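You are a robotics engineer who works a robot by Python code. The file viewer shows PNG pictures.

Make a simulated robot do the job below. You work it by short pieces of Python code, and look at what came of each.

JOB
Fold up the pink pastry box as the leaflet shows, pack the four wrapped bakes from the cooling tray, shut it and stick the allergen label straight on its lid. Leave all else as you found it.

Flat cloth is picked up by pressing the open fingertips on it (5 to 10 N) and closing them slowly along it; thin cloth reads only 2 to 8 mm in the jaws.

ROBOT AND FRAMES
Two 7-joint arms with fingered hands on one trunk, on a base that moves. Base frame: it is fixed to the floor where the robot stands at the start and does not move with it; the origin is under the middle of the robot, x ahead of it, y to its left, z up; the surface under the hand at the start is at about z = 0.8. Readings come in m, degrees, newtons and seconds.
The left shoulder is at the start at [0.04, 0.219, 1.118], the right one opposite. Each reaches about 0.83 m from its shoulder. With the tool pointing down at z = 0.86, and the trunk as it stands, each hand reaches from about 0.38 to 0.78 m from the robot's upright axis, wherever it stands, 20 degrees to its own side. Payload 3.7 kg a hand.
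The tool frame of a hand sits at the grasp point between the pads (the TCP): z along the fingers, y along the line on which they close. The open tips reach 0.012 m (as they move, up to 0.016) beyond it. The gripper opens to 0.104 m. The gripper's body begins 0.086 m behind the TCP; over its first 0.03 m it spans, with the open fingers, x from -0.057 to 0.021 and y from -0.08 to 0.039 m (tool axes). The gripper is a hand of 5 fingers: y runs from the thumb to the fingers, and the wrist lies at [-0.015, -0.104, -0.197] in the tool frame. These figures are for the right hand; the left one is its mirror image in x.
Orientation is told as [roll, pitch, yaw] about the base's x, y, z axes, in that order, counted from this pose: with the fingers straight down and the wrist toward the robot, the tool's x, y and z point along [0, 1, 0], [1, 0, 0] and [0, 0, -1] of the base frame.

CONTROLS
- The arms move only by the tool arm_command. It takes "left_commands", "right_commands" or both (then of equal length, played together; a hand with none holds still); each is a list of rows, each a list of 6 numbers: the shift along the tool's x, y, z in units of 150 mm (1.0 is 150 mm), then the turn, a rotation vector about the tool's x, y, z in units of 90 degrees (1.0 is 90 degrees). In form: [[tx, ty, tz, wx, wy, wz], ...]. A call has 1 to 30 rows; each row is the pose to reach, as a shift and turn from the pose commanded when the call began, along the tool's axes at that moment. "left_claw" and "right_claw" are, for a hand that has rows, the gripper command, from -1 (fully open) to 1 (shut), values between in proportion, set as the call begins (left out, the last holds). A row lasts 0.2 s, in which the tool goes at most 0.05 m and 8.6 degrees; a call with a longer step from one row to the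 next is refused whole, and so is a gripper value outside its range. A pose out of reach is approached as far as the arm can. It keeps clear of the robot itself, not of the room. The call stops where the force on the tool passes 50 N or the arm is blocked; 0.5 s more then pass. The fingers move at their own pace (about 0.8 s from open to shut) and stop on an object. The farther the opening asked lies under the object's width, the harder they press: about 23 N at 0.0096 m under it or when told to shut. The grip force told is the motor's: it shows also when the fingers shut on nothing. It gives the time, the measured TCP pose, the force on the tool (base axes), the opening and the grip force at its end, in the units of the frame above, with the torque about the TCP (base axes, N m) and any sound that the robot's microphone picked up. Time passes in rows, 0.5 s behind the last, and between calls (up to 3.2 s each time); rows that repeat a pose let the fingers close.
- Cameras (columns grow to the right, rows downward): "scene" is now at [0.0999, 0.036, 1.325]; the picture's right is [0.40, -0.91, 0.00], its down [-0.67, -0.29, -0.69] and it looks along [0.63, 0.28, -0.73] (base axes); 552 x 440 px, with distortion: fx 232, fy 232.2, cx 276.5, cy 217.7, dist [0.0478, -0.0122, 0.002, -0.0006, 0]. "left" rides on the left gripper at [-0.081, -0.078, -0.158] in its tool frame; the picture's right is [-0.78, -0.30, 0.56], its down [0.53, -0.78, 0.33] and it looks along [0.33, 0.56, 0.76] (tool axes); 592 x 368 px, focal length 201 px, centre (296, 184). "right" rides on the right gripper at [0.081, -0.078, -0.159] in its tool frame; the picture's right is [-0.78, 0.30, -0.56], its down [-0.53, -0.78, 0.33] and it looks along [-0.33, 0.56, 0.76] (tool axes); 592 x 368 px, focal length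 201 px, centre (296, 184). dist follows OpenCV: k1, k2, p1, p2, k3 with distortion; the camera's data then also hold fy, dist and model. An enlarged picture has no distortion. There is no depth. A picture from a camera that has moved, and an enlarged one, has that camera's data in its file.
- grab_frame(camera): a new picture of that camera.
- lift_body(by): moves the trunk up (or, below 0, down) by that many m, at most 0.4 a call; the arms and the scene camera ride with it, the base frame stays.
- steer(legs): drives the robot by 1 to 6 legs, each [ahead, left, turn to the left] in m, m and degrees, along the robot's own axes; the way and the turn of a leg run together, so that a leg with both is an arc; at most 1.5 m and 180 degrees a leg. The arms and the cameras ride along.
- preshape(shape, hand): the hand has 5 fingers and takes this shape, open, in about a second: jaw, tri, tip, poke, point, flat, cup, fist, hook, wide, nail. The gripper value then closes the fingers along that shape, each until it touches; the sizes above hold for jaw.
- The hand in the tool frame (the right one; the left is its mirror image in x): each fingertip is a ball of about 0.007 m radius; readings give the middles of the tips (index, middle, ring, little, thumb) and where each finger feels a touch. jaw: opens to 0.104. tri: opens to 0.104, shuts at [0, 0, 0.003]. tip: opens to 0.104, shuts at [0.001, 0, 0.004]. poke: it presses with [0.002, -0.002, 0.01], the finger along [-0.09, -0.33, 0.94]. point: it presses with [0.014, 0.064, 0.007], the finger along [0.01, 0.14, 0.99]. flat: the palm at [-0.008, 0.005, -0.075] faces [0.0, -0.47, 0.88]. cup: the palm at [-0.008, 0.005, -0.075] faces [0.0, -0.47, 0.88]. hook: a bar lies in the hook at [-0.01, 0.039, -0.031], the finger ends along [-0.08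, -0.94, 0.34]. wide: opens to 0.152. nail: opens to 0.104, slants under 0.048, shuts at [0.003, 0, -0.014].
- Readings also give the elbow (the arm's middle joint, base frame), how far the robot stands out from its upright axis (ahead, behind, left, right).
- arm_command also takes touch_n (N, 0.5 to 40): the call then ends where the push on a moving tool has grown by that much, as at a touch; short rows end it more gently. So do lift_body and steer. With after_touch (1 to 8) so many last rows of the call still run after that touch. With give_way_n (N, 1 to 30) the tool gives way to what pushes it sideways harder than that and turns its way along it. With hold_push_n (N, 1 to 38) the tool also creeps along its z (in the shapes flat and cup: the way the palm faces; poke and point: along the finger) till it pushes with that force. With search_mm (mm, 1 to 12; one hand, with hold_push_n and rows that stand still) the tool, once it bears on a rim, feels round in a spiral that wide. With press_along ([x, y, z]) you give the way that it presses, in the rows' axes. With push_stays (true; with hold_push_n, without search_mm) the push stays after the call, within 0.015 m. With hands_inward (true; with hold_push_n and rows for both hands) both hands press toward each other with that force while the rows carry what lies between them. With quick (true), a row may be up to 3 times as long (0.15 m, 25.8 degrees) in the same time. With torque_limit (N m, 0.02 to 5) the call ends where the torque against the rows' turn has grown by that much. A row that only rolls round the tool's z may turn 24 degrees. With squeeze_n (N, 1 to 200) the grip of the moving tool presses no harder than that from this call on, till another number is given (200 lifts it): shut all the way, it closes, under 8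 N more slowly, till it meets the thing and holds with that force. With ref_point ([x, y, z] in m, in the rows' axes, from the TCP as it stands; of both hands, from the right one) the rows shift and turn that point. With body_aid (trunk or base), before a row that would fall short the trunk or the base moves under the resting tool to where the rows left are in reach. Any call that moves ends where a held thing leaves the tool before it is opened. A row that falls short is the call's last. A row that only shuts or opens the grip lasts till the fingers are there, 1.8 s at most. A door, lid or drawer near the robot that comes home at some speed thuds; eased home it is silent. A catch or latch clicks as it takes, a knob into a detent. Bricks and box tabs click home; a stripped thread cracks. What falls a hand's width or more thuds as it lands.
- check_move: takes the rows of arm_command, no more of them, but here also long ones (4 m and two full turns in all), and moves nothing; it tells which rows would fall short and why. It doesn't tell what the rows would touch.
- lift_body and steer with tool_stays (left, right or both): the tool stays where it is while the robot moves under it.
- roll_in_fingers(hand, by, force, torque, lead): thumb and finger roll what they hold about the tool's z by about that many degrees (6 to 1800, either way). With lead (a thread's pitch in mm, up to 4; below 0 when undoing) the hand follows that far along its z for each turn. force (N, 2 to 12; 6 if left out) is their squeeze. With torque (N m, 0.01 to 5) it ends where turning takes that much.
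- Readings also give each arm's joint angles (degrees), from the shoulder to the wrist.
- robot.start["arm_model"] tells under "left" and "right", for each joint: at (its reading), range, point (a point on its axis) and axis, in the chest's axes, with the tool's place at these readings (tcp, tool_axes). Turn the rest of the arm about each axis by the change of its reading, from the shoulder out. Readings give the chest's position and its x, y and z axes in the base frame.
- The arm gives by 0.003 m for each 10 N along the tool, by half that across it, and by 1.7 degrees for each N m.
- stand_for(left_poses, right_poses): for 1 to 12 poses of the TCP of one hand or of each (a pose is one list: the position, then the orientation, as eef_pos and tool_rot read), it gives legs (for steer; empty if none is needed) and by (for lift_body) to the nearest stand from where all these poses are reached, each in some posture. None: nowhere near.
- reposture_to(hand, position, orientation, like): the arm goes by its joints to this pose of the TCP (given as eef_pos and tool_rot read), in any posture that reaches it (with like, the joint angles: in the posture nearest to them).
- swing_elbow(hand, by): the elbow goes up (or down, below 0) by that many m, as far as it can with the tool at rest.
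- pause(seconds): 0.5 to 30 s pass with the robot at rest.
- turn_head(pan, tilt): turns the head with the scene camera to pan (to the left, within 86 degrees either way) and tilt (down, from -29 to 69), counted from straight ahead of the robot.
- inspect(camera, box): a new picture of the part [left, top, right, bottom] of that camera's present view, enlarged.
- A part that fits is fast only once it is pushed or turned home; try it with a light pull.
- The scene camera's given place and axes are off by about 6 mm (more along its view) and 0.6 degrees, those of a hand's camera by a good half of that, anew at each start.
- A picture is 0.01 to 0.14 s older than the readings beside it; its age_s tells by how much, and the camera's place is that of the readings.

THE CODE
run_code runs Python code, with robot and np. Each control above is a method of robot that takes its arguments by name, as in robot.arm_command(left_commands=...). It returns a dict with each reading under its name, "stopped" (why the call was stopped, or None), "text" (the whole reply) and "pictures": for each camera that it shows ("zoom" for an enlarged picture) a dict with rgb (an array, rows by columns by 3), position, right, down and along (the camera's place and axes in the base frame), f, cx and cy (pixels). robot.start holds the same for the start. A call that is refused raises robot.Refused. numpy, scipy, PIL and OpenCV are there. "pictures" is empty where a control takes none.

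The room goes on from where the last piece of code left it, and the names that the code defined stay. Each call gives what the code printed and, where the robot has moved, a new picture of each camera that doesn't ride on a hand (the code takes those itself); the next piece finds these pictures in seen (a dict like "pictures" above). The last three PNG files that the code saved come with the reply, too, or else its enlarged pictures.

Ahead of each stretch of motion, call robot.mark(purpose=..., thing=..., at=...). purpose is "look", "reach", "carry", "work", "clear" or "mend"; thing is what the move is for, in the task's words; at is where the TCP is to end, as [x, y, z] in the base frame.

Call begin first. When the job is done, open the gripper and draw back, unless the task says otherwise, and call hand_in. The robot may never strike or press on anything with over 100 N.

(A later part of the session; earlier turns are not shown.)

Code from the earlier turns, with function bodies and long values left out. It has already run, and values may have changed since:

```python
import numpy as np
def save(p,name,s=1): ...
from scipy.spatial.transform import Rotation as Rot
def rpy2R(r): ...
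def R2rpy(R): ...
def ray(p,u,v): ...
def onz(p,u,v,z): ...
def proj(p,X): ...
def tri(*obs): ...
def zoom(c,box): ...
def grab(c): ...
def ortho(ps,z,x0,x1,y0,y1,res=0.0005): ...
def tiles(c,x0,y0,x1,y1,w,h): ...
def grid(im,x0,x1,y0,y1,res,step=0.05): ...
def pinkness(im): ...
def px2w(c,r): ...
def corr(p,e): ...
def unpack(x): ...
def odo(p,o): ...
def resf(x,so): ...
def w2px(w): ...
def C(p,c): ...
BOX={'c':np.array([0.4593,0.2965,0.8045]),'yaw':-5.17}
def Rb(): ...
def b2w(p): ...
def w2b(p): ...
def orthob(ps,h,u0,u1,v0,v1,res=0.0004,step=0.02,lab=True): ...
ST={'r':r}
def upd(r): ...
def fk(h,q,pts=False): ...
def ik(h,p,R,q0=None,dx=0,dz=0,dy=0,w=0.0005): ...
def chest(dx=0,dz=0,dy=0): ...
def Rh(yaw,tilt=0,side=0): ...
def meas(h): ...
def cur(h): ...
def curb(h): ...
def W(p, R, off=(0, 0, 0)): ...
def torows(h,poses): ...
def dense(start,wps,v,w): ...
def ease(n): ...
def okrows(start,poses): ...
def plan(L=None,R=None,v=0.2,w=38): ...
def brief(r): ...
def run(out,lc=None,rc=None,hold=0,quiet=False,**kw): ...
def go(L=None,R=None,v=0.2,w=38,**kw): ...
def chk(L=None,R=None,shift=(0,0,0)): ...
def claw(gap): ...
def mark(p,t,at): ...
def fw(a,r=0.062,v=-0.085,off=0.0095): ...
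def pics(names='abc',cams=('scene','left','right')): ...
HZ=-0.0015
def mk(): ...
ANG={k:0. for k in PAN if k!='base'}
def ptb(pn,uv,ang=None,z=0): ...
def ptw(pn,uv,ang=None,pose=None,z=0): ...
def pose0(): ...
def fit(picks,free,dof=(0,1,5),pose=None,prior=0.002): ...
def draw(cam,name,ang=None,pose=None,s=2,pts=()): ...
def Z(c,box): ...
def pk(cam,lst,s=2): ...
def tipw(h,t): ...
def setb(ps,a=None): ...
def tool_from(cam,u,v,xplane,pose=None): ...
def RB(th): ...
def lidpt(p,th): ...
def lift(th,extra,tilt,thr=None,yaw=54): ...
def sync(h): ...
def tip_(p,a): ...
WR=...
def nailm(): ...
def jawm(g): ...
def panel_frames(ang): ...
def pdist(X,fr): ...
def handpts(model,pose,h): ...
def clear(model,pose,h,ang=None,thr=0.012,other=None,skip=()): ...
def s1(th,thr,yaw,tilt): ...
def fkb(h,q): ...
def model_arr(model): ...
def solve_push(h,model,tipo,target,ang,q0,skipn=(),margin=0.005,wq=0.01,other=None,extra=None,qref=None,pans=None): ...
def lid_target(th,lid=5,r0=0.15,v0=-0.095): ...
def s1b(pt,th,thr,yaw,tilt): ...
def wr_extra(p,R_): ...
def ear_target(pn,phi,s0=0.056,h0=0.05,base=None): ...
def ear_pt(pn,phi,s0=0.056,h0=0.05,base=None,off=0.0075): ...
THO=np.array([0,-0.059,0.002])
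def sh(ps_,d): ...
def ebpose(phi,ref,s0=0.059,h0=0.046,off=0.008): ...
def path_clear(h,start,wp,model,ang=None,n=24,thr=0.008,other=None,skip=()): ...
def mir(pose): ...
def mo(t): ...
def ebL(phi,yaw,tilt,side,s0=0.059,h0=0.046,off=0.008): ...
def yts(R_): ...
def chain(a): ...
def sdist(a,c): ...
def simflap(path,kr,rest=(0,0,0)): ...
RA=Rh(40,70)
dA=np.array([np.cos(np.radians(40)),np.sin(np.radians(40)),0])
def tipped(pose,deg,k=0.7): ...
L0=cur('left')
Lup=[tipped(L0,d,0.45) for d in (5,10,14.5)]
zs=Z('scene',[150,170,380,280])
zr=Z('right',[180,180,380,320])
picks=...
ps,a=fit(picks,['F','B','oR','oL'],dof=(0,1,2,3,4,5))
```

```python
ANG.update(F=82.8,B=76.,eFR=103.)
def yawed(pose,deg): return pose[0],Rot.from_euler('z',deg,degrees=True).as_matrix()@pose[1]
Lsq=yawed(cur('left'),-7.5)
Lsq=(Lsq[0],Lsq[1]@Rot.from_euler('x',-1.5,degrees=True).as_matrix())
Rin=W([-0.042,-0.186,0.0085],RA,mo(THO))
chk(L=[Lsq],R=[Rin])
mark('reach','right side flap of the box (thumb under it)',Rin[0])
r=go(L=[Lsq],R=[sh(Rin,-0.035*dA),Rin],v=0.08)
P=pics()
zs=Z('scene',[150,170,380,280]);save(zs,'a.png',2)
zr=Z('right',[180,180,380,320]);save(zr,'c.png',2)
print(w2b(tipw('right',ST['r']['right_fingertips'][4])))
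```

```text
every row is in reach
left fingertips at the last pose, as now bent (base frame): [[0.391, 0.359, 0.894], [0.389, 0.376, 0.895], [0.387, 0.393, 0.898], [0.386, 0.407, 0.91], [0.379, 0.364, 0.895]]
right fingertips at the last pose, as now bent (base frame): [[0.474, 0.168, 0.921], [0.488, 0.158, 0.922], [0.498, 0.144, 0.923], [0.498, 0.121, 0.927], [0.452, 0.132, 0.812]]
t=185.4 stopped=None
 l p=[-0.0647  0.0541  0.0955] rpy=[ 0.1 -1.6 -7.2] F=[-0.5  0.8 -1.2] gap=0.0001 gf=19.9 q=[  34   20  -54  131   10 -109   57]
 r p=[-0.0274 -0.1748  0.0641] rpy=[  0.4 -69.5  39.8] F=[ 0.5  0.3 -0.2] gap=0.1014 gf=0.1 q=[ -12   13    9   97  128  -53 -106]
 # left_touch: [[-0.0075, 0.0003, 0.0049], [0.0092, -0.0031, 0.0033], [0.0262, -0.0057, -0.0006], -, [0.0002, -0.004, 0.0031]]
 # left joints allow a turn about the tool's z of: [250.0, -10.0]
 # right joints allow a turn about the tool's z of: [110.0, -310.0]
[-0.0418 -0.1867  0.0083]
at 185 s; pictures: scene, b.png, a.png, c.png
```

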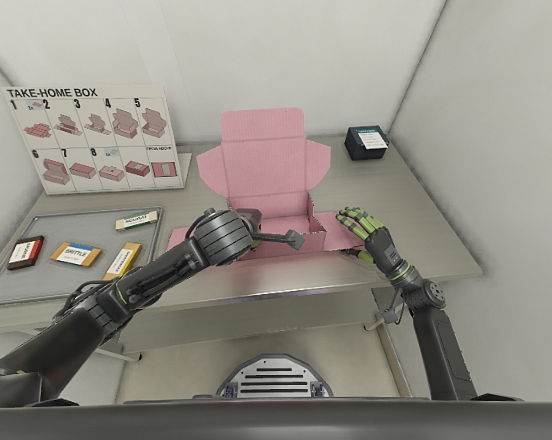

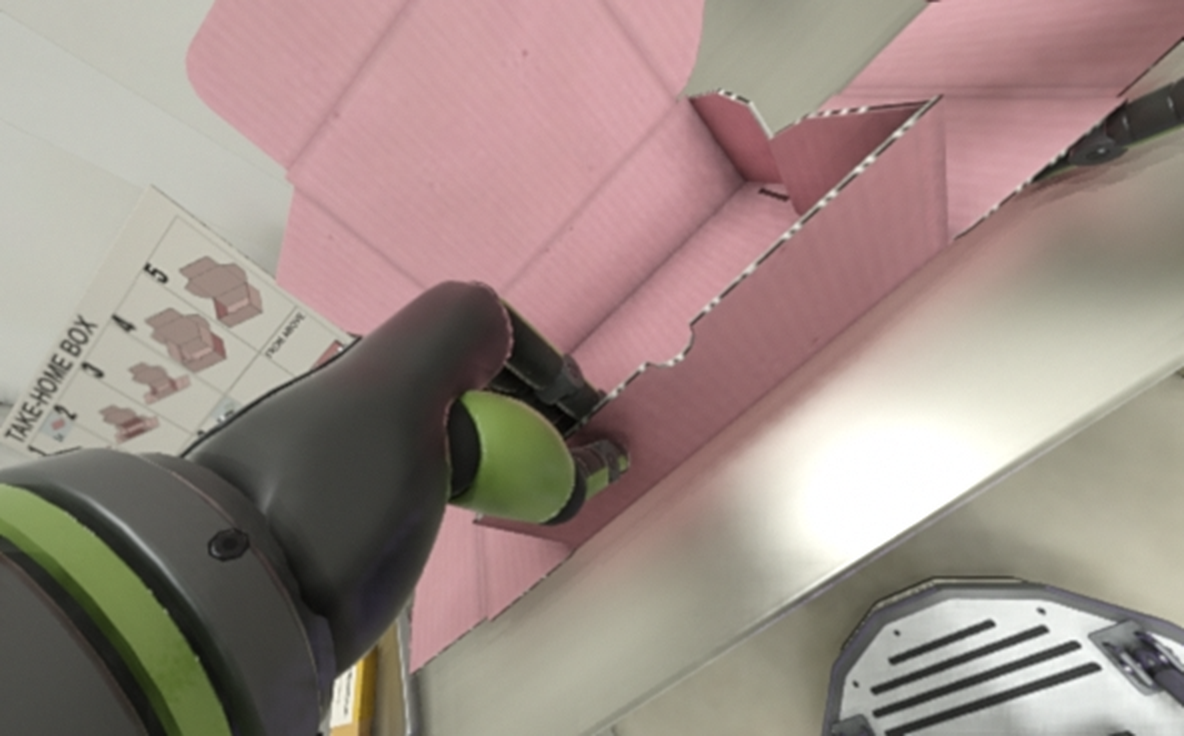

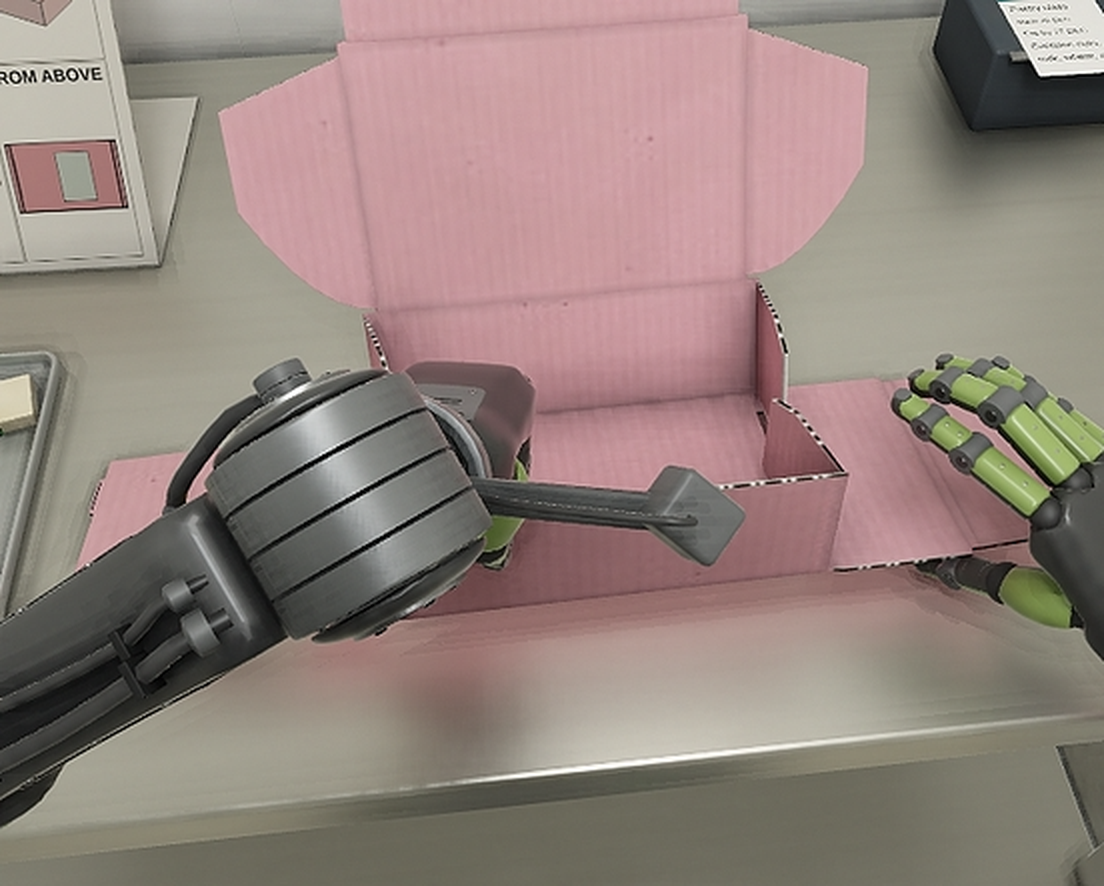

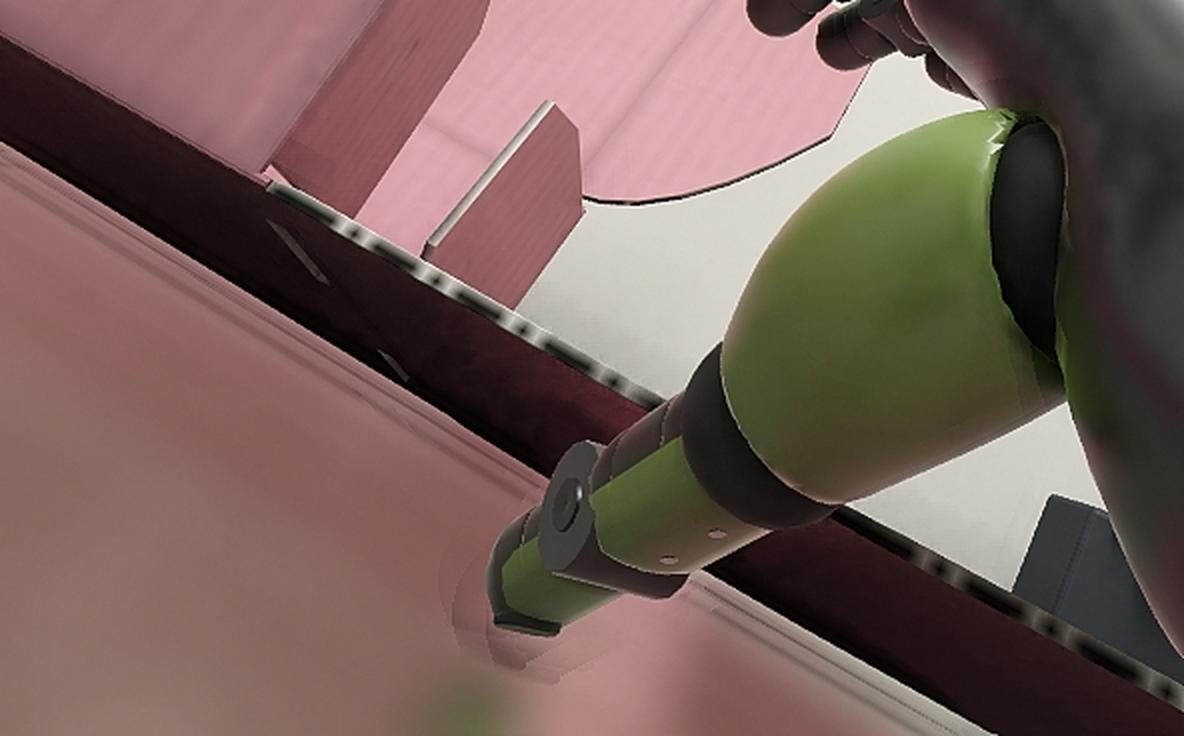

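```python
picks=pk(zs,[(109,461,'iL',(0.073,0.285)),(972,552,'oR',(-0.08,-0.202)),(836,568,'oR',(-0.08,-0.124)),(847,472,'F',(-0.157,-0.1205)),(758,279,'B',(0.157,-0.1205)),(364,313,'B',(0.157,0.1205)),(755,393,'base',(0.079,-0.1205)),(338,43,'lid',(0.31,0.1125)),(745,14,'lid',(0.313,-0.1125))][:7])+pk(zr,[(273,182,'oR',(-0.08,-0.124))])
ps,a=fit(picks,['F','B'],dof=(0,1,2,3,4,5),pose=ps)
for pn,uv in [('oR',(-0.08,-0.202)),('oR',(-0.08,-0.124)),('oR',(0.08,-0.202)),('iL',(0.073,0.285)),('F',(-0.133,0.055)),('base',(0.079,0))]: print(pn,uv,w2b(ptw(pn,uv,a,ps)).round(4))
```

```text
pose [ 0.4663  0.3302  0.8237  0.4649 14.4653 14.3608] {'F': 82.5, 'B': 75.2} res mm [0.4 0.7 1.7 0.1 0.5 0.2 1.1 1.8]
oR (-0.08, -0.202) [-0.0561 -0.2017  0.0386]
oR (-0.08, -0.124) [-0.0618 -0.1239  0.0392]
oR (0.08, -0.202) [ 0.0984 -0.19   -0.0013]
iL (0.073, 0.285) [0.0557 0.2952 0.0042]
F (-0.133, 0.055) [-0.0664  0.0548  0.0924]
base (0.079, 0) [0.0825 0.0114 0.0005]
at 185 s; pictures: none, as the robot has not moved
```

```python
bk=ptw('base',(0.079,0),a,ps);yw=np.radians(ps[5])
BOX['c']=np.array([bk[0]-0.079*np.cos(yw),bk[1]-0.079*np.sin(yw),0.8035]);BOX['yaw']=ps[5];ANG.update(a)
print(BOX,curb('left')[0],curb('right')[0])
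sync('left');sync('right')
Lc=cur('left')
Ldn=[tipped(Lc,-d,0.2) for d in (5,10,14.5)]
Ldn.append(sh(Ldn[-1],(0.001,0,-0.0025)));Ldn.append(sh(Ldn[-1],(0.005,0,-0.0005)))
print([w2b(p[0]).round(4) for p in Ldn])
RA=Rh(37,70)
Rin2=W([-0.045,-0.186,0.011],RA,THO)
mark('work','front wall of the box (set down and hold)',Ldn[-1][0])
r=go(L=Ldn,R=[Rin2],v=0.06)
P=pics()
```

```text
{'c': array([0.4638, 0.3296, 0.8035]), 'yaw': np.float64(14.360774634987777)} [-0.0645  0.0537  0.0955] [-0.0447 -0.1773  0.0641]
[array([-0.073 ,  0.0531,  0.0813]), array([-0.0798,  0.0531,  0.0677]), array([-0.0848,  0.0531,  0.0551]), array([-0.0838,  0.0531,  0.0526]), array([-0.0788,  0.0531,  0.0521])]
t=186.9 stopped=None
 l p=[-0.0777  0.0511  0.0567] rpy=[  0.   -4.9 -11.6] F=[-0.1 -2.4 10.7] gap=0.0001 gf=20.1 q=[  28   23  -60  131    1 -102   60]
 r p=[-0.0298 -0.1758  0.0671] rpy=[ -0.2 -70.1  36.8] F=[-0.7  0.2 -1.3] gap=0.0968 gf=0.0 q=[  -9   14    8   95  128  -54 -106]
 # left_touch: [[-0.0076, 0.0005, 0.0052], [0.0108, -0.0026, 0.0023], -, -, [0.0001, -0.004, 0.0024]]
 # right_touch: [-, -, -, -, [0.0012, -0.0448, -0.0227]]
 # left joints allow a turn about the tool's z of: [260.0, -20.0]
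 # right joints allow a turn about the tool's z of: [100.0, -310.0]
at 187 s; pictures: scene, a.png, b.png, c.png
```

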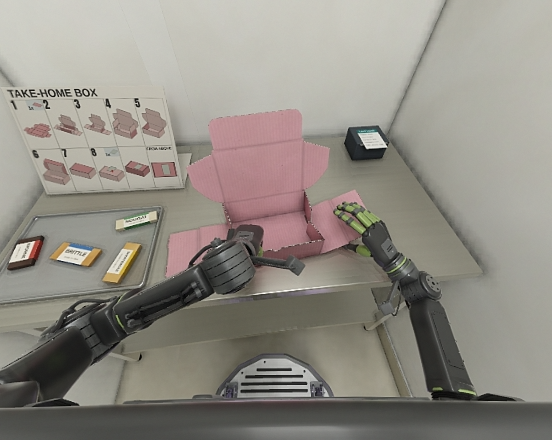

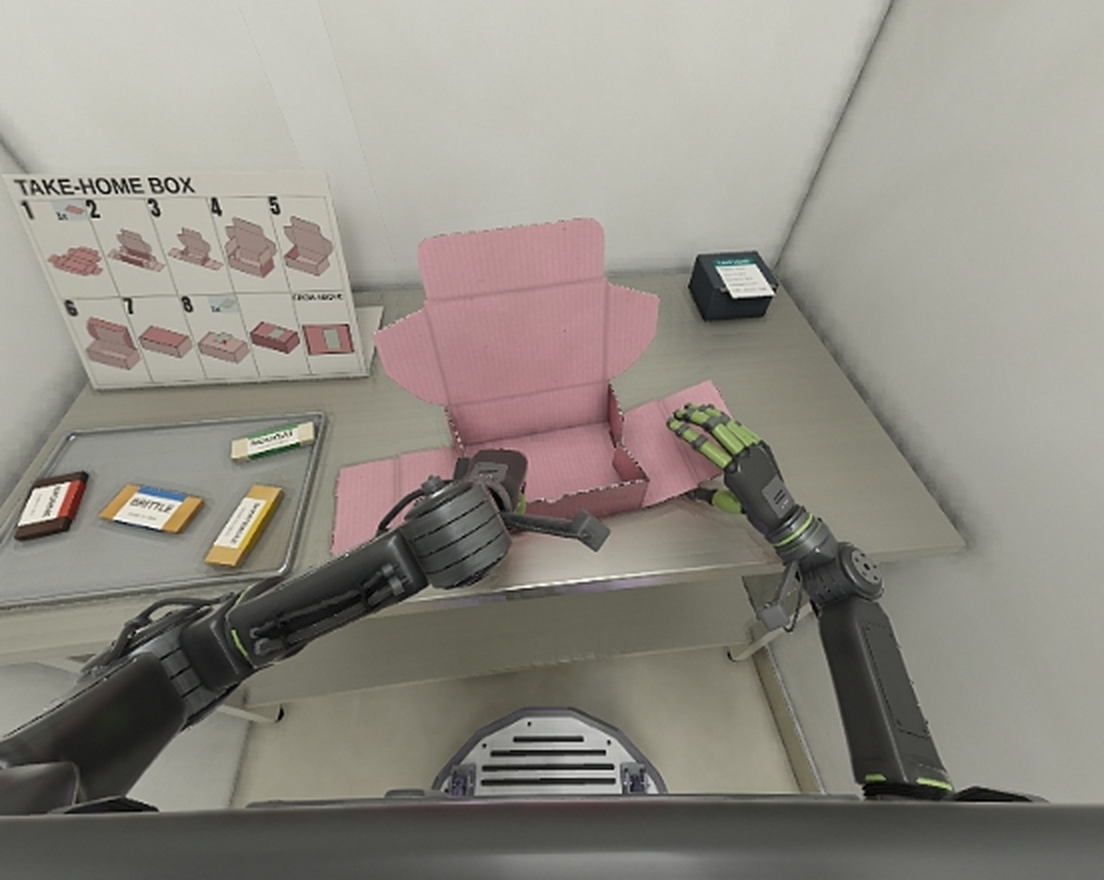

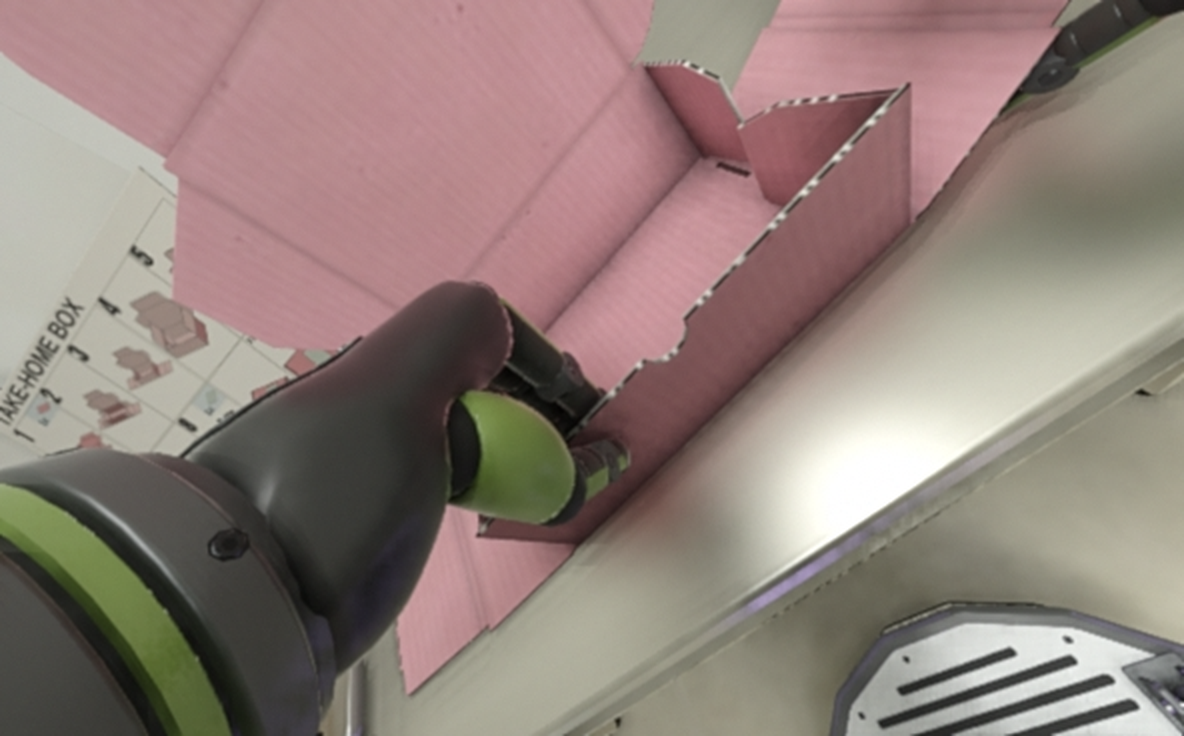

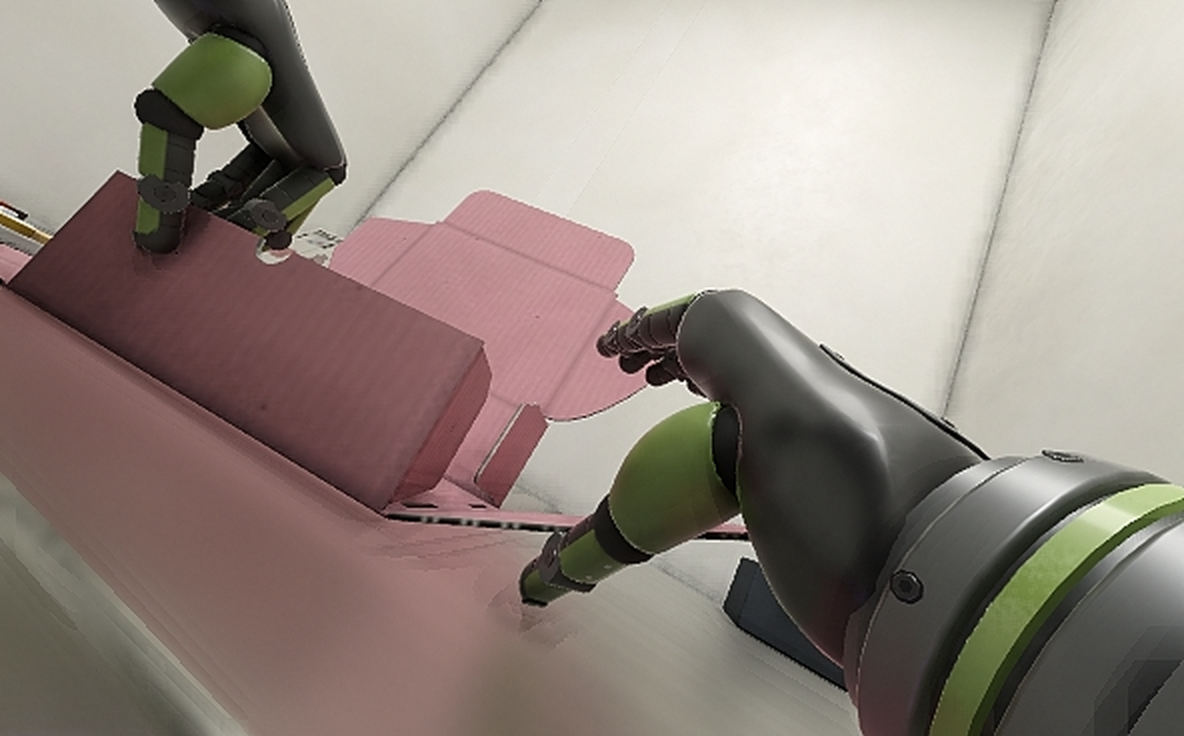

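```python
zs=Z('scene',[150,170,380,290]);save(zs,'a.png',2)
zr=Z('right',[170,160,390,320]);save(zr,'c.png',2)
```

```text
at 187 s; pictures: a.png, c.png
```

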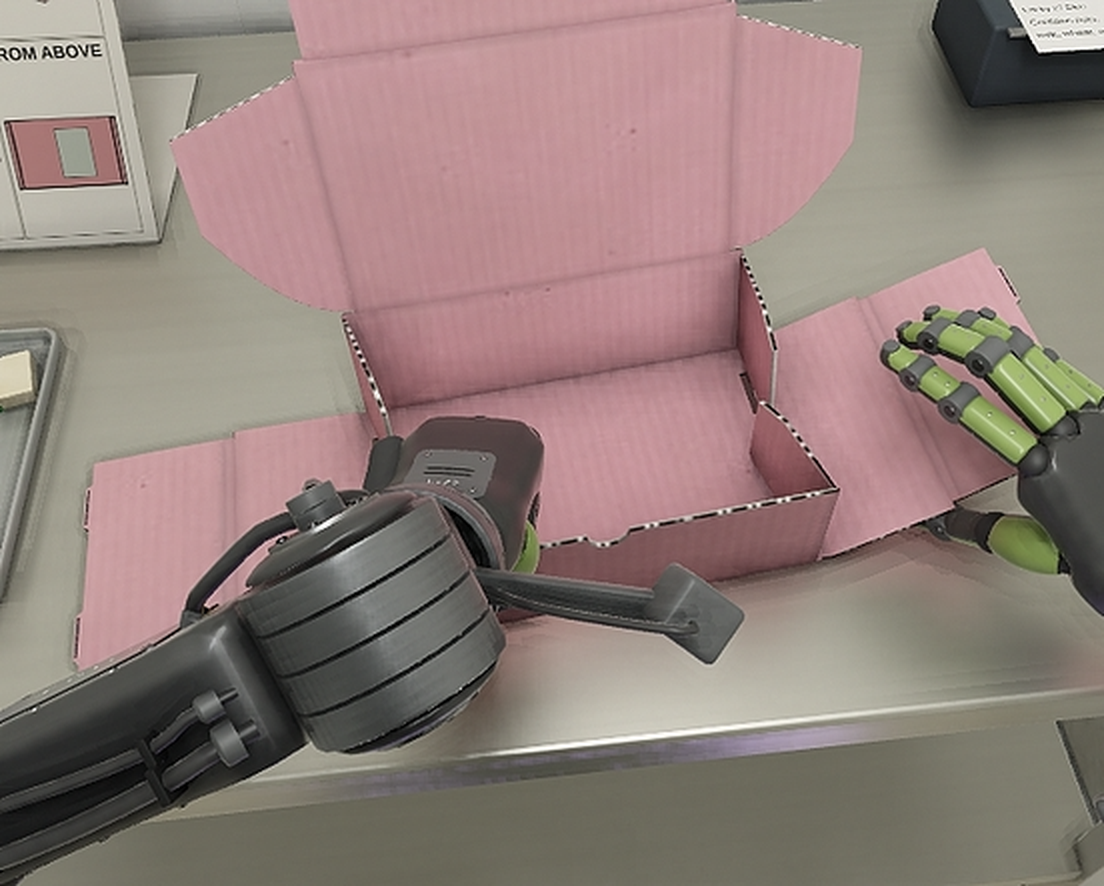

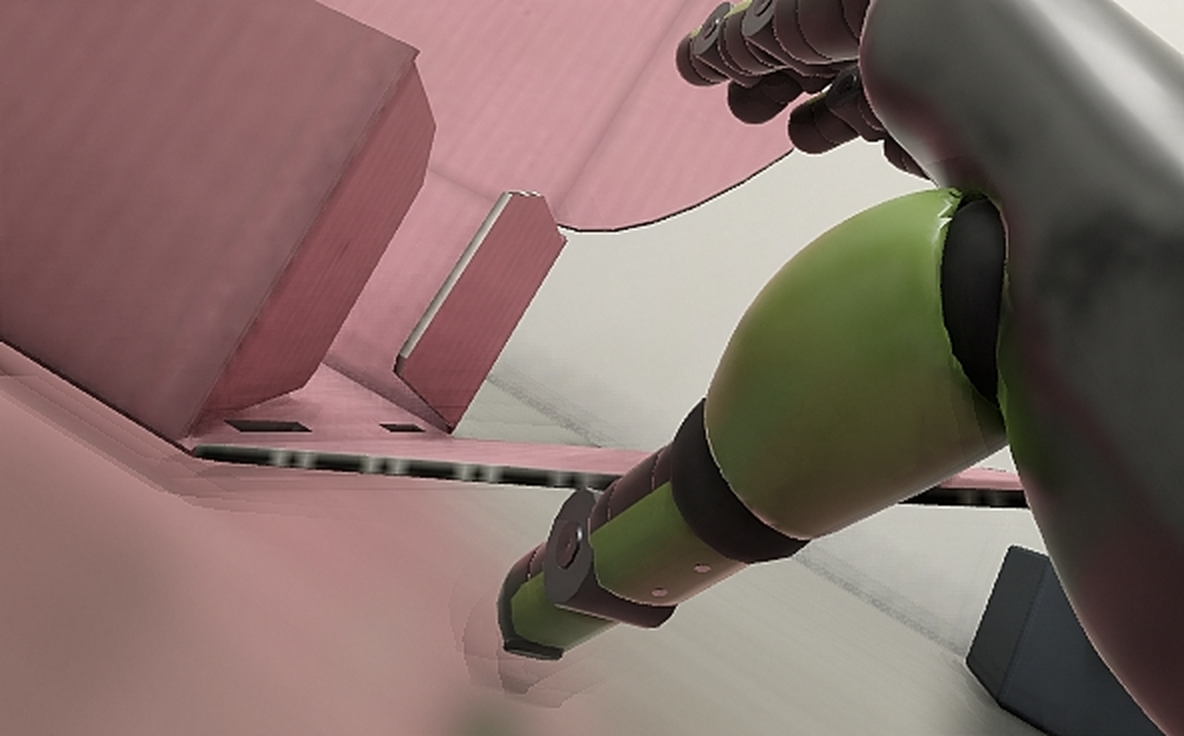

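```python
picks=pk(zs,[(95,463,'iL',(0.073,0.285)),(234,432,'oL',(0.08,0.202)),(954,508,'oR',(-0.08,-0.202)),(857,297,'oR',(0.08,-0.202)),(985,247,'iR',(0.073,-0.285)),(822,557,'oR',(-0.08,-0.124)),(836,488,'F',(-0.157,-0.1205)),(739,249,'B',(0.157,-0.1205)),(343,314,'B',(0.157,0.1205)),(738,349,'base',(0.079,-0.1205)),(763,403,'eFR',(-0.139,-0.195)),(775,349,'eBR',(0.139,-0.195))])+pk(zr,[(197,446,'oR',(-0.08,-0.124)),(513,192,'eBR',(0.139,-0.195))])
ps,a=fit(picks,['F','B','oR','eFR','eBR'],dof=(0,1,5))
setb(ps,a)
print(curb('left')[0],w2b(tipw('right',ST['r']['right_fingertips'][4])),yts(curb('right')[1]))
def side_pt(sv,r_,th,u,off=0.0075+0.003):
    # point on the outer side of the side flap: r from the floor crease, angle th
    t=np.radians(th);o=off-0.0015
    return np.array([u,sv*(0.124+r_*np.cos(t)+o*np.sin(t)),HZ+r_*np.sin(t)-o*np.cos(t)])
OL=handpts(jawm(0.0),meas('left'),'left')
AR={}
q=ST['r']['right_joint angles']
for th,y,T,u in [(35,34,70,-0.05),(50,38,69,-0.043),(65,42,68,-0.036),(78,46,67,-0.031),(90,50,66,-0.028)]:
    p=W(side_pt(-1,0.062,th,u),Rh(y,T),THO);AR[th]=p
    q,e,ea,Pj=ik('right',*p,q0=q)
    print(th,side_pt(-1,0.062,th,u).round(3),q.round(),clear(jawm(0.104),p,'right',{'oR':th},thr=0.012,other=OL))
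```

```text
pose [ 0.4697  0.333   0.8035  0.      0.     18.7294] {'F': 89.2, 'B': 75.9, 'oR': 25.8, 'eFR': 101.5, 'eBR': 92.5} res mm [0.6 1.  1.9 2.8 2.6 2.3 1.  2.6 1.8 1.2 0.4 3.1 5.6 5.1]
[-0.0802  0.0555  0.0567] [-0.0662 -0.1854  0.0098] [32.4706 70.1    -0.2   ]
35 [-0.05  -0.18   0.027] [  -6.   15.    6.   95.  126.  -52. -103.] {'thD/oR': -1, 'thP/oR': -3, 'thD/sR': -1, 'thP/sR': -6, 'thD/iR': 3, 'thP/iR': -6, 'thenar/iR': 4}
50 [-0.043 -0.171  0.04 ] [ -3.  17.   4.  95. 125. -52. -99.] {'thD/oR': -1, 'thP/oR': 2, 'thD/sR': 4, 'thP/sR': 2, 'hand/iR': -12, 'handL/iR': 5, 'thD/iR': 6, 'thP/iR': 1, 'thenar/iR': -2}
65 [-0.036 -0.158  0.051] [  0.  19.   1.  95. 124. -53. -95.] {'thD/oR': -1, 'thP/oR': 7, 'thD/sR': 7, 'thP/sR': 7, 'hand/iR': -14, 'handI/iR': -5, 'thD/iR': 10, 'thP/iR': 8, 'thenar/iR': 6, 'miP/iR': 11}
78 [-0.031 -0.146  0.057] [  3.  20.  -2.  94. 123. -54. -92.] {'thD/oR': -1, 'thP/oR': 11, 'thD/sR': 8, 'thP/sR': 11, 'hand/iR': 5, 'handI/iR': 0, 'ixP/iR': 9, 'liD/iR': 7}
90 [-0.028 -0.133  0.06 ] [  6.  21.  -5.  93. 122. -55. -90.] {'thD/oR': -1, 'thD/sR': 9, 'miD/iR': 11, 'riD/iR': 3, 'liD/iR': 9}
at 187 s; pictures: none, as the robot has not moved
```

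```python
WR[0]=('hand',(-0.017,0.025,-0.08),(-0.017,-0.04,-0.13),0.017)
q=ST['r']['right_joint angles']
AR={}
for th,y,T,u in [(36,28,71,-0.058),(50,25,73,-0.052),(65,25,74,-0.049),(78,28,74,-0.047),(91,32,74,-0.045)]:
    p=W(side_pt(-1,0.063,th,u),Rh(y,T),THO);AR[th]=p
    q,e,ea,Pj=ik('right',*p,q0=q)
    print(th,side_pt(-1,0.063,th,u).round(3),q.round(),clear(jawm(0.104),p,'right',{'oR':th},thr=0.012,other=OL))
chk(R=list(AR.values()))
```

```text
36 [-0.058 -0.18   0.028] [ -10.   11.    8.   99.  126.  -48. -106.] {'thD/oR': -1, 'thP/oR': -4, 'thD/sR': -1, 'thP/sR': -3, 'thD/iR': 3, 'thP/iR': -1}
50 [-0.052 -0.171  0.041] [ -10.    8.    8.  102.  125.  -46. -107.] {'thD/oR': -1, 'thP/oR': 0, 'thD/sR': 2, 'thP/sR': 0, 'handL/iR': 8, 'thD/iR': 6, 'thP/iR': 0, 'thenar/iR': 12}
65 [-0.049 -0.159  0.052] [ -10.    7.    7.  104.  124.  -44. -107.] {'thD/oR': -1, 'thP/oR': 4, 'thD/sR': 5, 'thP/sR': 4, 'hand/iR': 4, 'thD/iR': 9, 'thP/iR': 5}
78 [-0.047 -0.146  0.058] [  -9.    8.    5.  104.  124.  -44. -105.] {'thD/oR': -1, 'thP/oR': 7, 'thD/sR': 7, 'thP/sR': 8, 'handI/iR': 11, 'thP/iR': 10, 'ixP/iR': 10, 'riD/iR': 7}
91 [-0.045 -0.132  0.062] [  -8.   10.    3.  103.  124.  -46. -103.] {'thD/eFR': 8, 'thD/oR': -1, 'thP/oR': 10, 'thD/sR': 8, 'thP/sR': 11, 'ixD/iR': 10, 'miD/iR': 6}
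every row is in reach
right fingertips at the last pose, as now bent (base frame): [[0.485, 0.223, 0.977], [0.499, 0.213, 0.978], [0.51, 0.199, 0.979], [0.51, 0.176, 0.981], [0.468, 0.193, 0.863]]
at 187 s; pictures: scene
```

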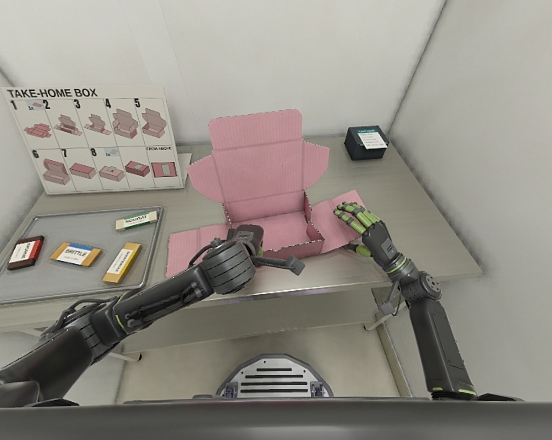

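```python
sync('right')
mark('work','right side wall of the box',AR[91][0])
r=go(R=list(AR.values()),v=0.06)
P=pics()
draw(P['s'],'a.png',{**ANG,'oR':90});draw(P['l'],'b.png',{**ANG,'oR':90});draw(P['r'],'c.png',{**ANG,'oR':90})
```

```text
t=188.9 stopped=None
 l p=[-0.079   0.0568  0.0559] rpy=[  0.2  -4.8 -15.8] F=[0.6 0.3 7.8] gap=0.0001 gf=19.5 q=[  28   23  -60  130    0 -102   60]
 r p=[-0.0351 -0.126   0.1186] rpy=[ -0.5 -73.9  32.8] F=[ 0.3 -1.5 -1.3] gap=0.0935 gf=0.1 q=[  -8   13    1  104  128  -44 -105]
 # left_touch: [[-0.0061, 0.0013, 0.0059], [0.0088, -0.0029, 0.0041], -, -, [0.0005, -0.0046, 0.0022]]
 # right_touch: [-, -, -, -, [0.0058, -0.0556, 0.0055]]
 # right joints allow a turn about the tool's z of: [100.0, -300.0]
at 190 s; pictures: scene, a.png, b.png, c.png
```

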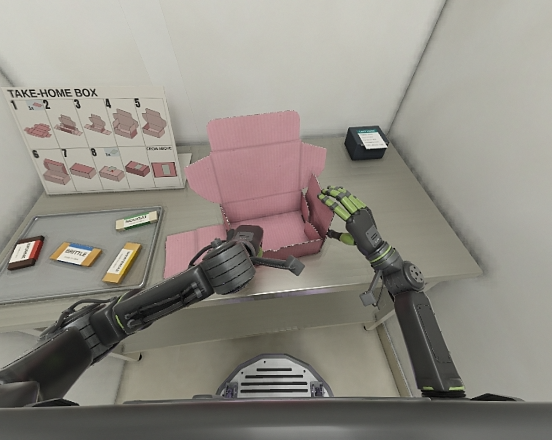

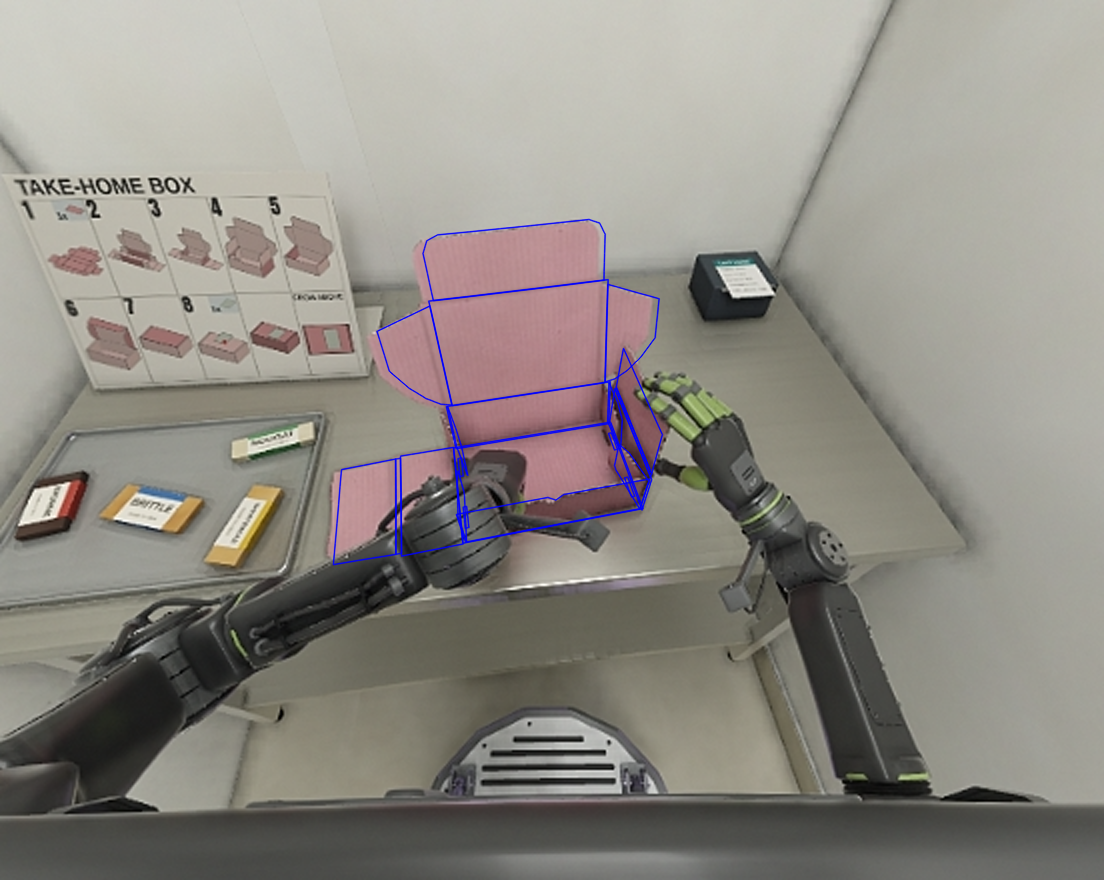

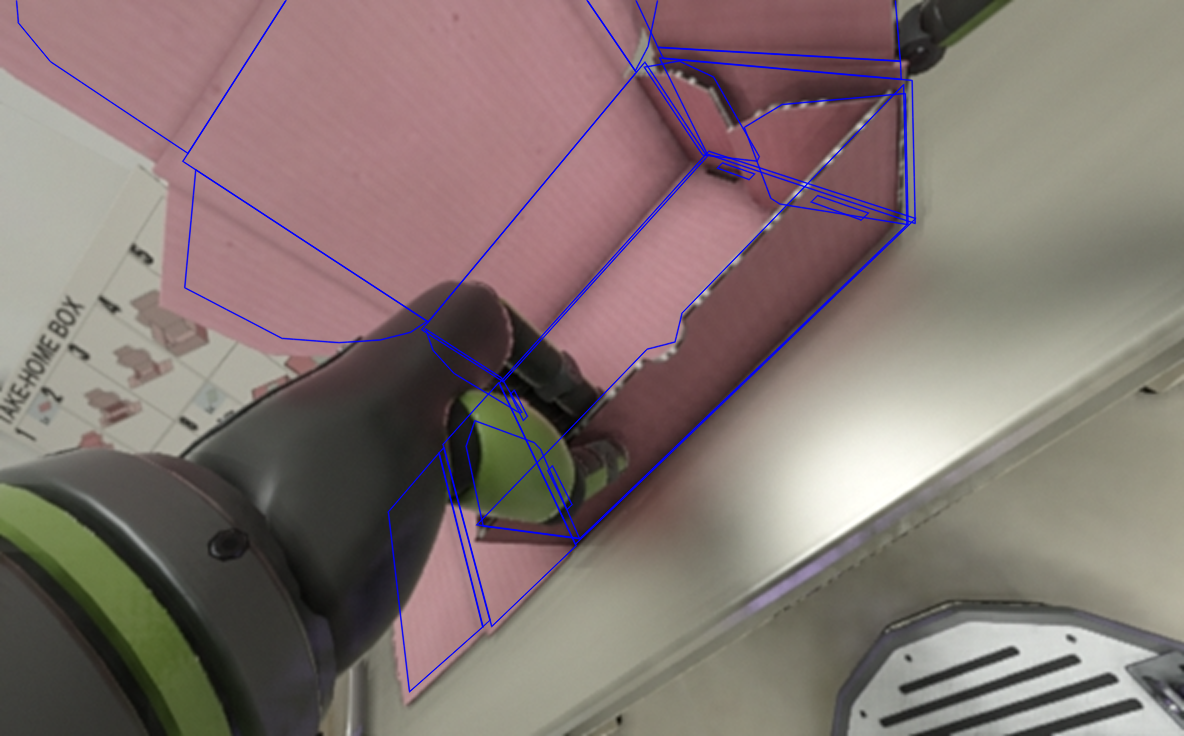

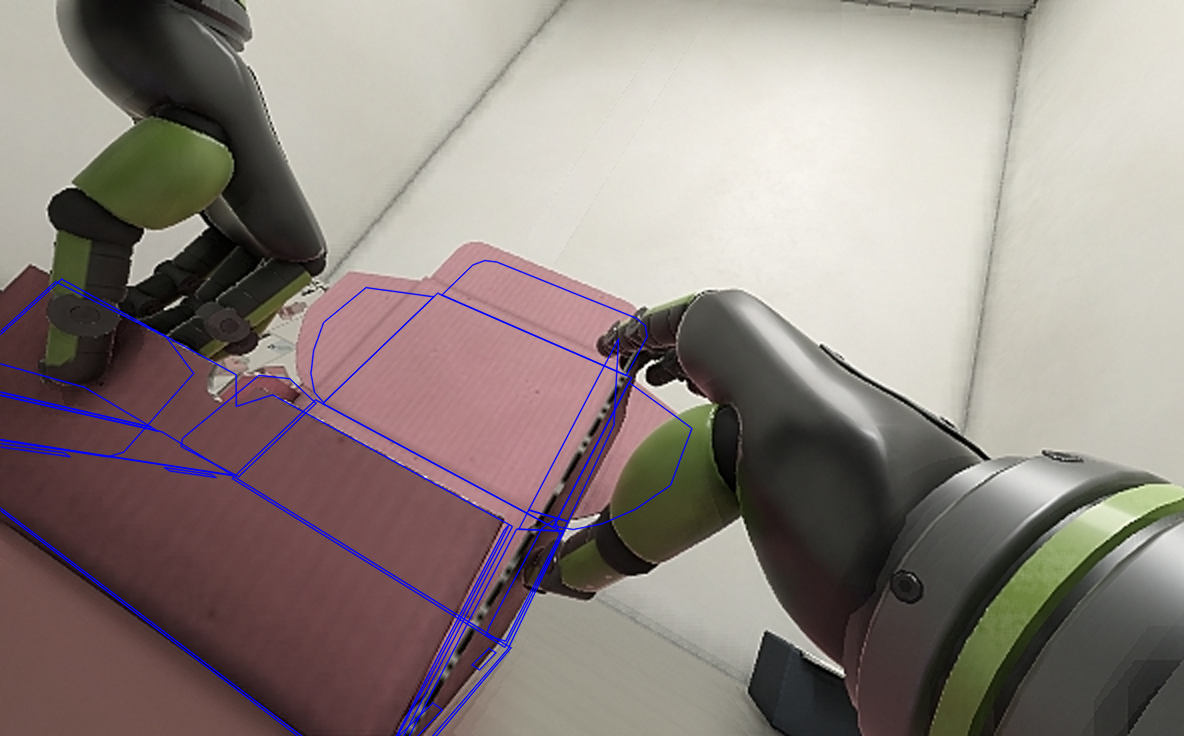

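```python
zs=Z('scene',[150,165,380,290]);save(zs,'a.png',2)
zl=Z('left',[290,0,520,140]);save(zl,'b.png',2)
```

```text
at 193 s; pictures: a.png, b.png
```

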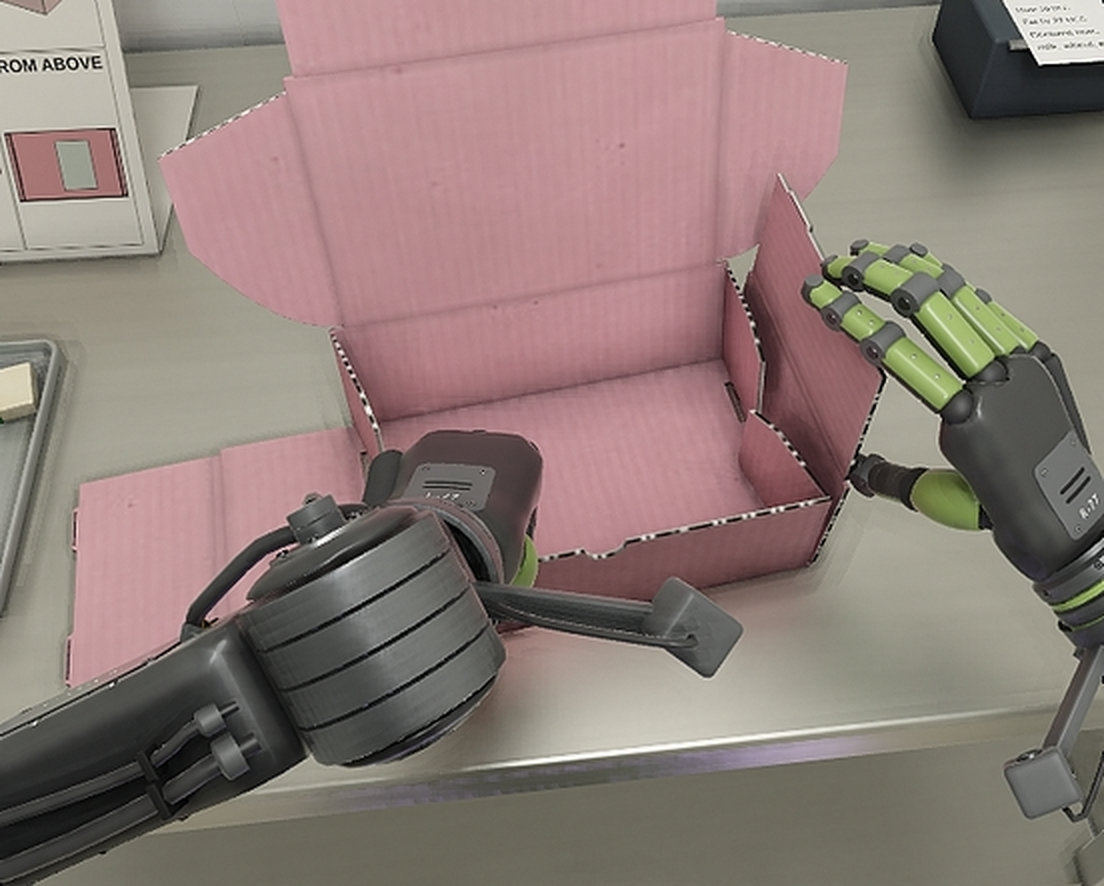

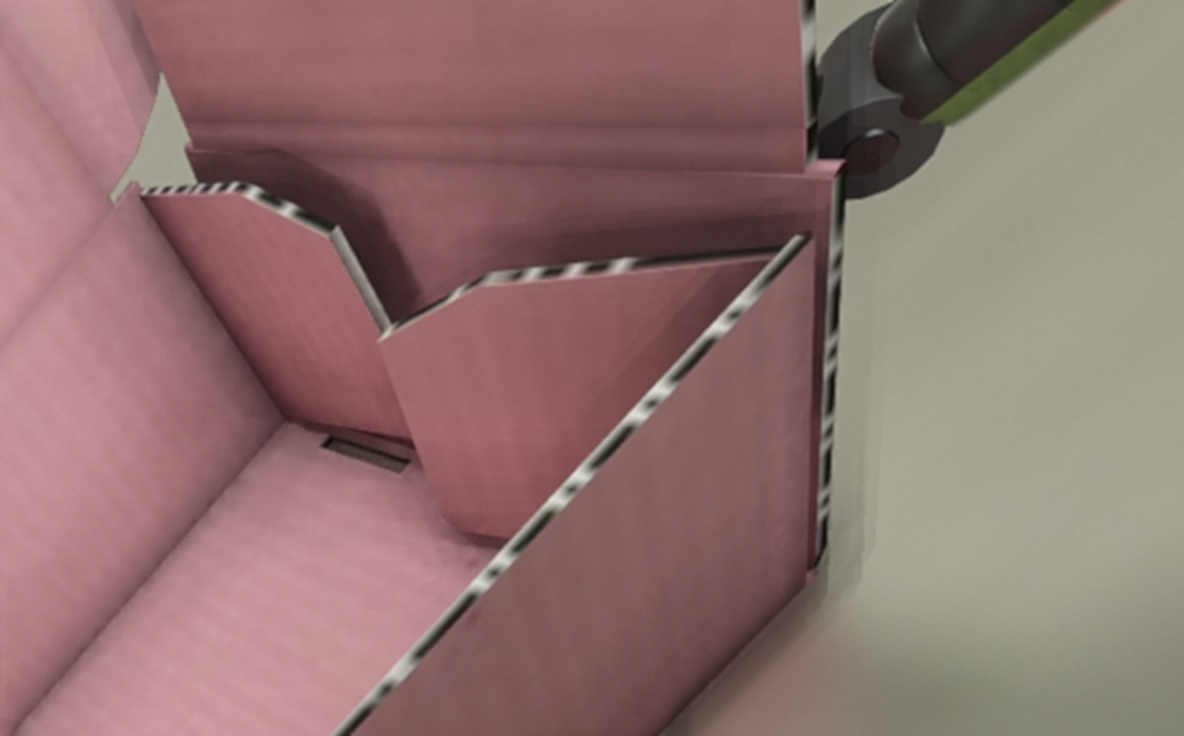

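```python
picks=pk(zs,[(81,483,'iL',(0.073,0.285)),(219,449,'oL',(0.08,0.202)),(846,486,'oR',(-0.08,-0.202)),(778,175,'iR',(0.073,-0.285)),(812,562,'oR',(-0.08,-0.124)),(830,498,'F',(-0.157,-0.1205)),(725,262,'B',(0.157,-0.1205)),(333,329,'B',(0.157,0.1205)),(724,359,'base',(0.079,-0.1205)),(752,413,'eFR',(-0.139,-0.195)),(763,361,'eBR',(0.139,-0.195))])+pk(zl,[(835,176,'oR',(-0.08,-0.202)),(187,150,'oR',(0.08,-0.202)),(287,420,'base',(0.079,-0.1205)),(381,340,'eFR',(-0.139,-0.195)),(330,234,'eBR',(0.139,-0.195)),(799,235,'F',(-0.157,-0.1205))])
ps,a=fit(picks,['F','B','oR','eFR','eBR'],dof=(0,1,5))
setb(ps,a);print(w2b(tipw('right',ST['r']['right_fingertips'][4])))
def jawtips(g): return np.array([-0.002,g/2+0.007,0.004]),np.array([0,-g/2-0.008,0.003])
G=0.052;FI,THg=jawtips(G)
def rollpose(sv,vo,h,yaw,T,u=-0.01,side=0,FI_=None):
    F_=np.array(FI if FI_ is None else FI_)*[-sv,1,1]
    return W([u,sv*(0.124+vo),h],Rh(-sv*yaw,T,-sv*side),F_)
for yaw in (70,80):
  q=ST['r']['right_joint angles']
  for vo,h,T in [(0.10,0.112,55),(0.05,0.125,52),(0,0.125,46),(-0.035,0.112,36),(-0.052,0.085,20),(-0.055,0.06,6),(-0.035,0.03,2)]:
    p=rollpose(-1,vo,h,yaw,T);q,e,ea,Pj=ik('right',*p,q0=q)
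    print(yaw,(vo,h,T),q.round(),round(e,4),w2b(Pj[3]).round(2),w2b(Pj[5]).round(2),'thumb',w2b(p[0]+p[1]@THg).round(3))
```

```text
pose [ 0.471   0.3396  0.8035  0.      0.     20.4056] {'F': 85.4, 'B': 79.5, 'oR': 84.8, 'eFR': 103.2, 'eBR': 91.0} res mm [1.5 2.3 1.8 2.2 2.3 0.4 2.2 1.9 1.1 1.2 0.5 2.1 1.  1.7 0.7 1.2 0.3]
[-0.0545 -0.1379  0.0634]
70 (0.1, 0.112, 55) [ 35.  31. -12.  49. 124. -95. -96.] 0.0 [-0.34 -0.33  0.16] [-0.08 -0.46  0.11] thumb [-0.025 -0.26   0.058]
70 (0.05, 0.125, 52) [ 29.  31. -13.  66. 122. -85. -87.] 0.0 [-0.36 -0.32  0.14] [-0.08 -0.41  0.14] thumb [-0.026 -0.213  0.073]
70 (0, 0.125, 46) [ 27.  31. -16.  79. 115. -77. -79.] 0.0 [-0.37 -0.31  0.14] [-0.08 -0.35  0.17] thumb [-0.028 -0.168  0.077]
70 (-0.035, 0.112, 36) [ 28.  31. -22.  87. 105. -72. -69.] 0.0 [-0.36 -0.32  0.14] [-0.08 -0.31  0.19] thumb [-0.031 -0.14   0.073]
70 (-0.052, 0.085, 20) [ 34.  32. -31.  92.  90. -72. -55.] 0.0 [-0.34 -0.32  0.16] [-0.07 -0.26  0.23] thumb [-0.034 -0.131  0.063]
70 (-0.055, 0.06, 6) [ 40.  30. -38.  93.  78. -77. -46.] 0.0 [-0.32 -0.32  0.17] [-0.05 -0.22  0.25] thumb [-0.035 -0.131  0.054]
70 (-0.035, 0.03, 2) [ 39.  31. -40.  90.  76. -77. -48.] 0.0 [-0.32 -0.32  0.17] [-0.05 -0.23  0.23] thumb [-0.035 -0.151  0.029]
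80 (0.1, 0.112, 55) [  51.   26.  -16.   24.  116. -111. -105.] 0.0 [-0.27 -0.31  0.21] [-0.04 -0.47  0.11] thumb [-0.019 -0.262  0.058]
80 (0.05, 0.125, 52) [  39.   26.  -14.   51.  118. -100.  -92.] 0.0 [-0.31 -0.31  0.17] [-0.04 -0.42  0.14] thumb [-0.019 -0.215  0.073]
80 (0, 0.125, 46) [ 35.  26. -16.  66. 113. -91. -84.] 0.0 [-0.33 -0.3   0.15] [-0.04 -0.36  0.17] thumb [-0.02  -0.17   0.077]
80 (-0.035, 0.112, 36) [ 35.  26. -21.  76. 105. -85. -76.] 0.0 [-0.33 -0.3   0.15] [-0.04 -0.32  0.19] thumb [-0.021 -0.143  0.073]
80 (-0.052, 0.085, 20) [ 38.  27. -29.  83.  92. -83. -66.] 0.0 [-0.31 -0.3   0.16] [-0.03 -0.27  0.23] thumb [-0.023 -0.134  0.063]
80 (-0.055, 0.06, 6) [ 42.  26. -36.  86.  80. -85. -58.] 0.0 [-0.3  -0.3   0.17] [-0.02 -0.23  0.25] thumb [-0.024 -0.134  0.054]
80 (-0.035, 0.03, 2) [ 42.  27. -38.  83.  78. -85. -60.] 0.0 [-0.3  -0.3   0.17] [-0.02 -0.23  0.23] thumb [-0.024 -0.155  0.029]
at 193 s; pictures: none, as the robot has not moved
```

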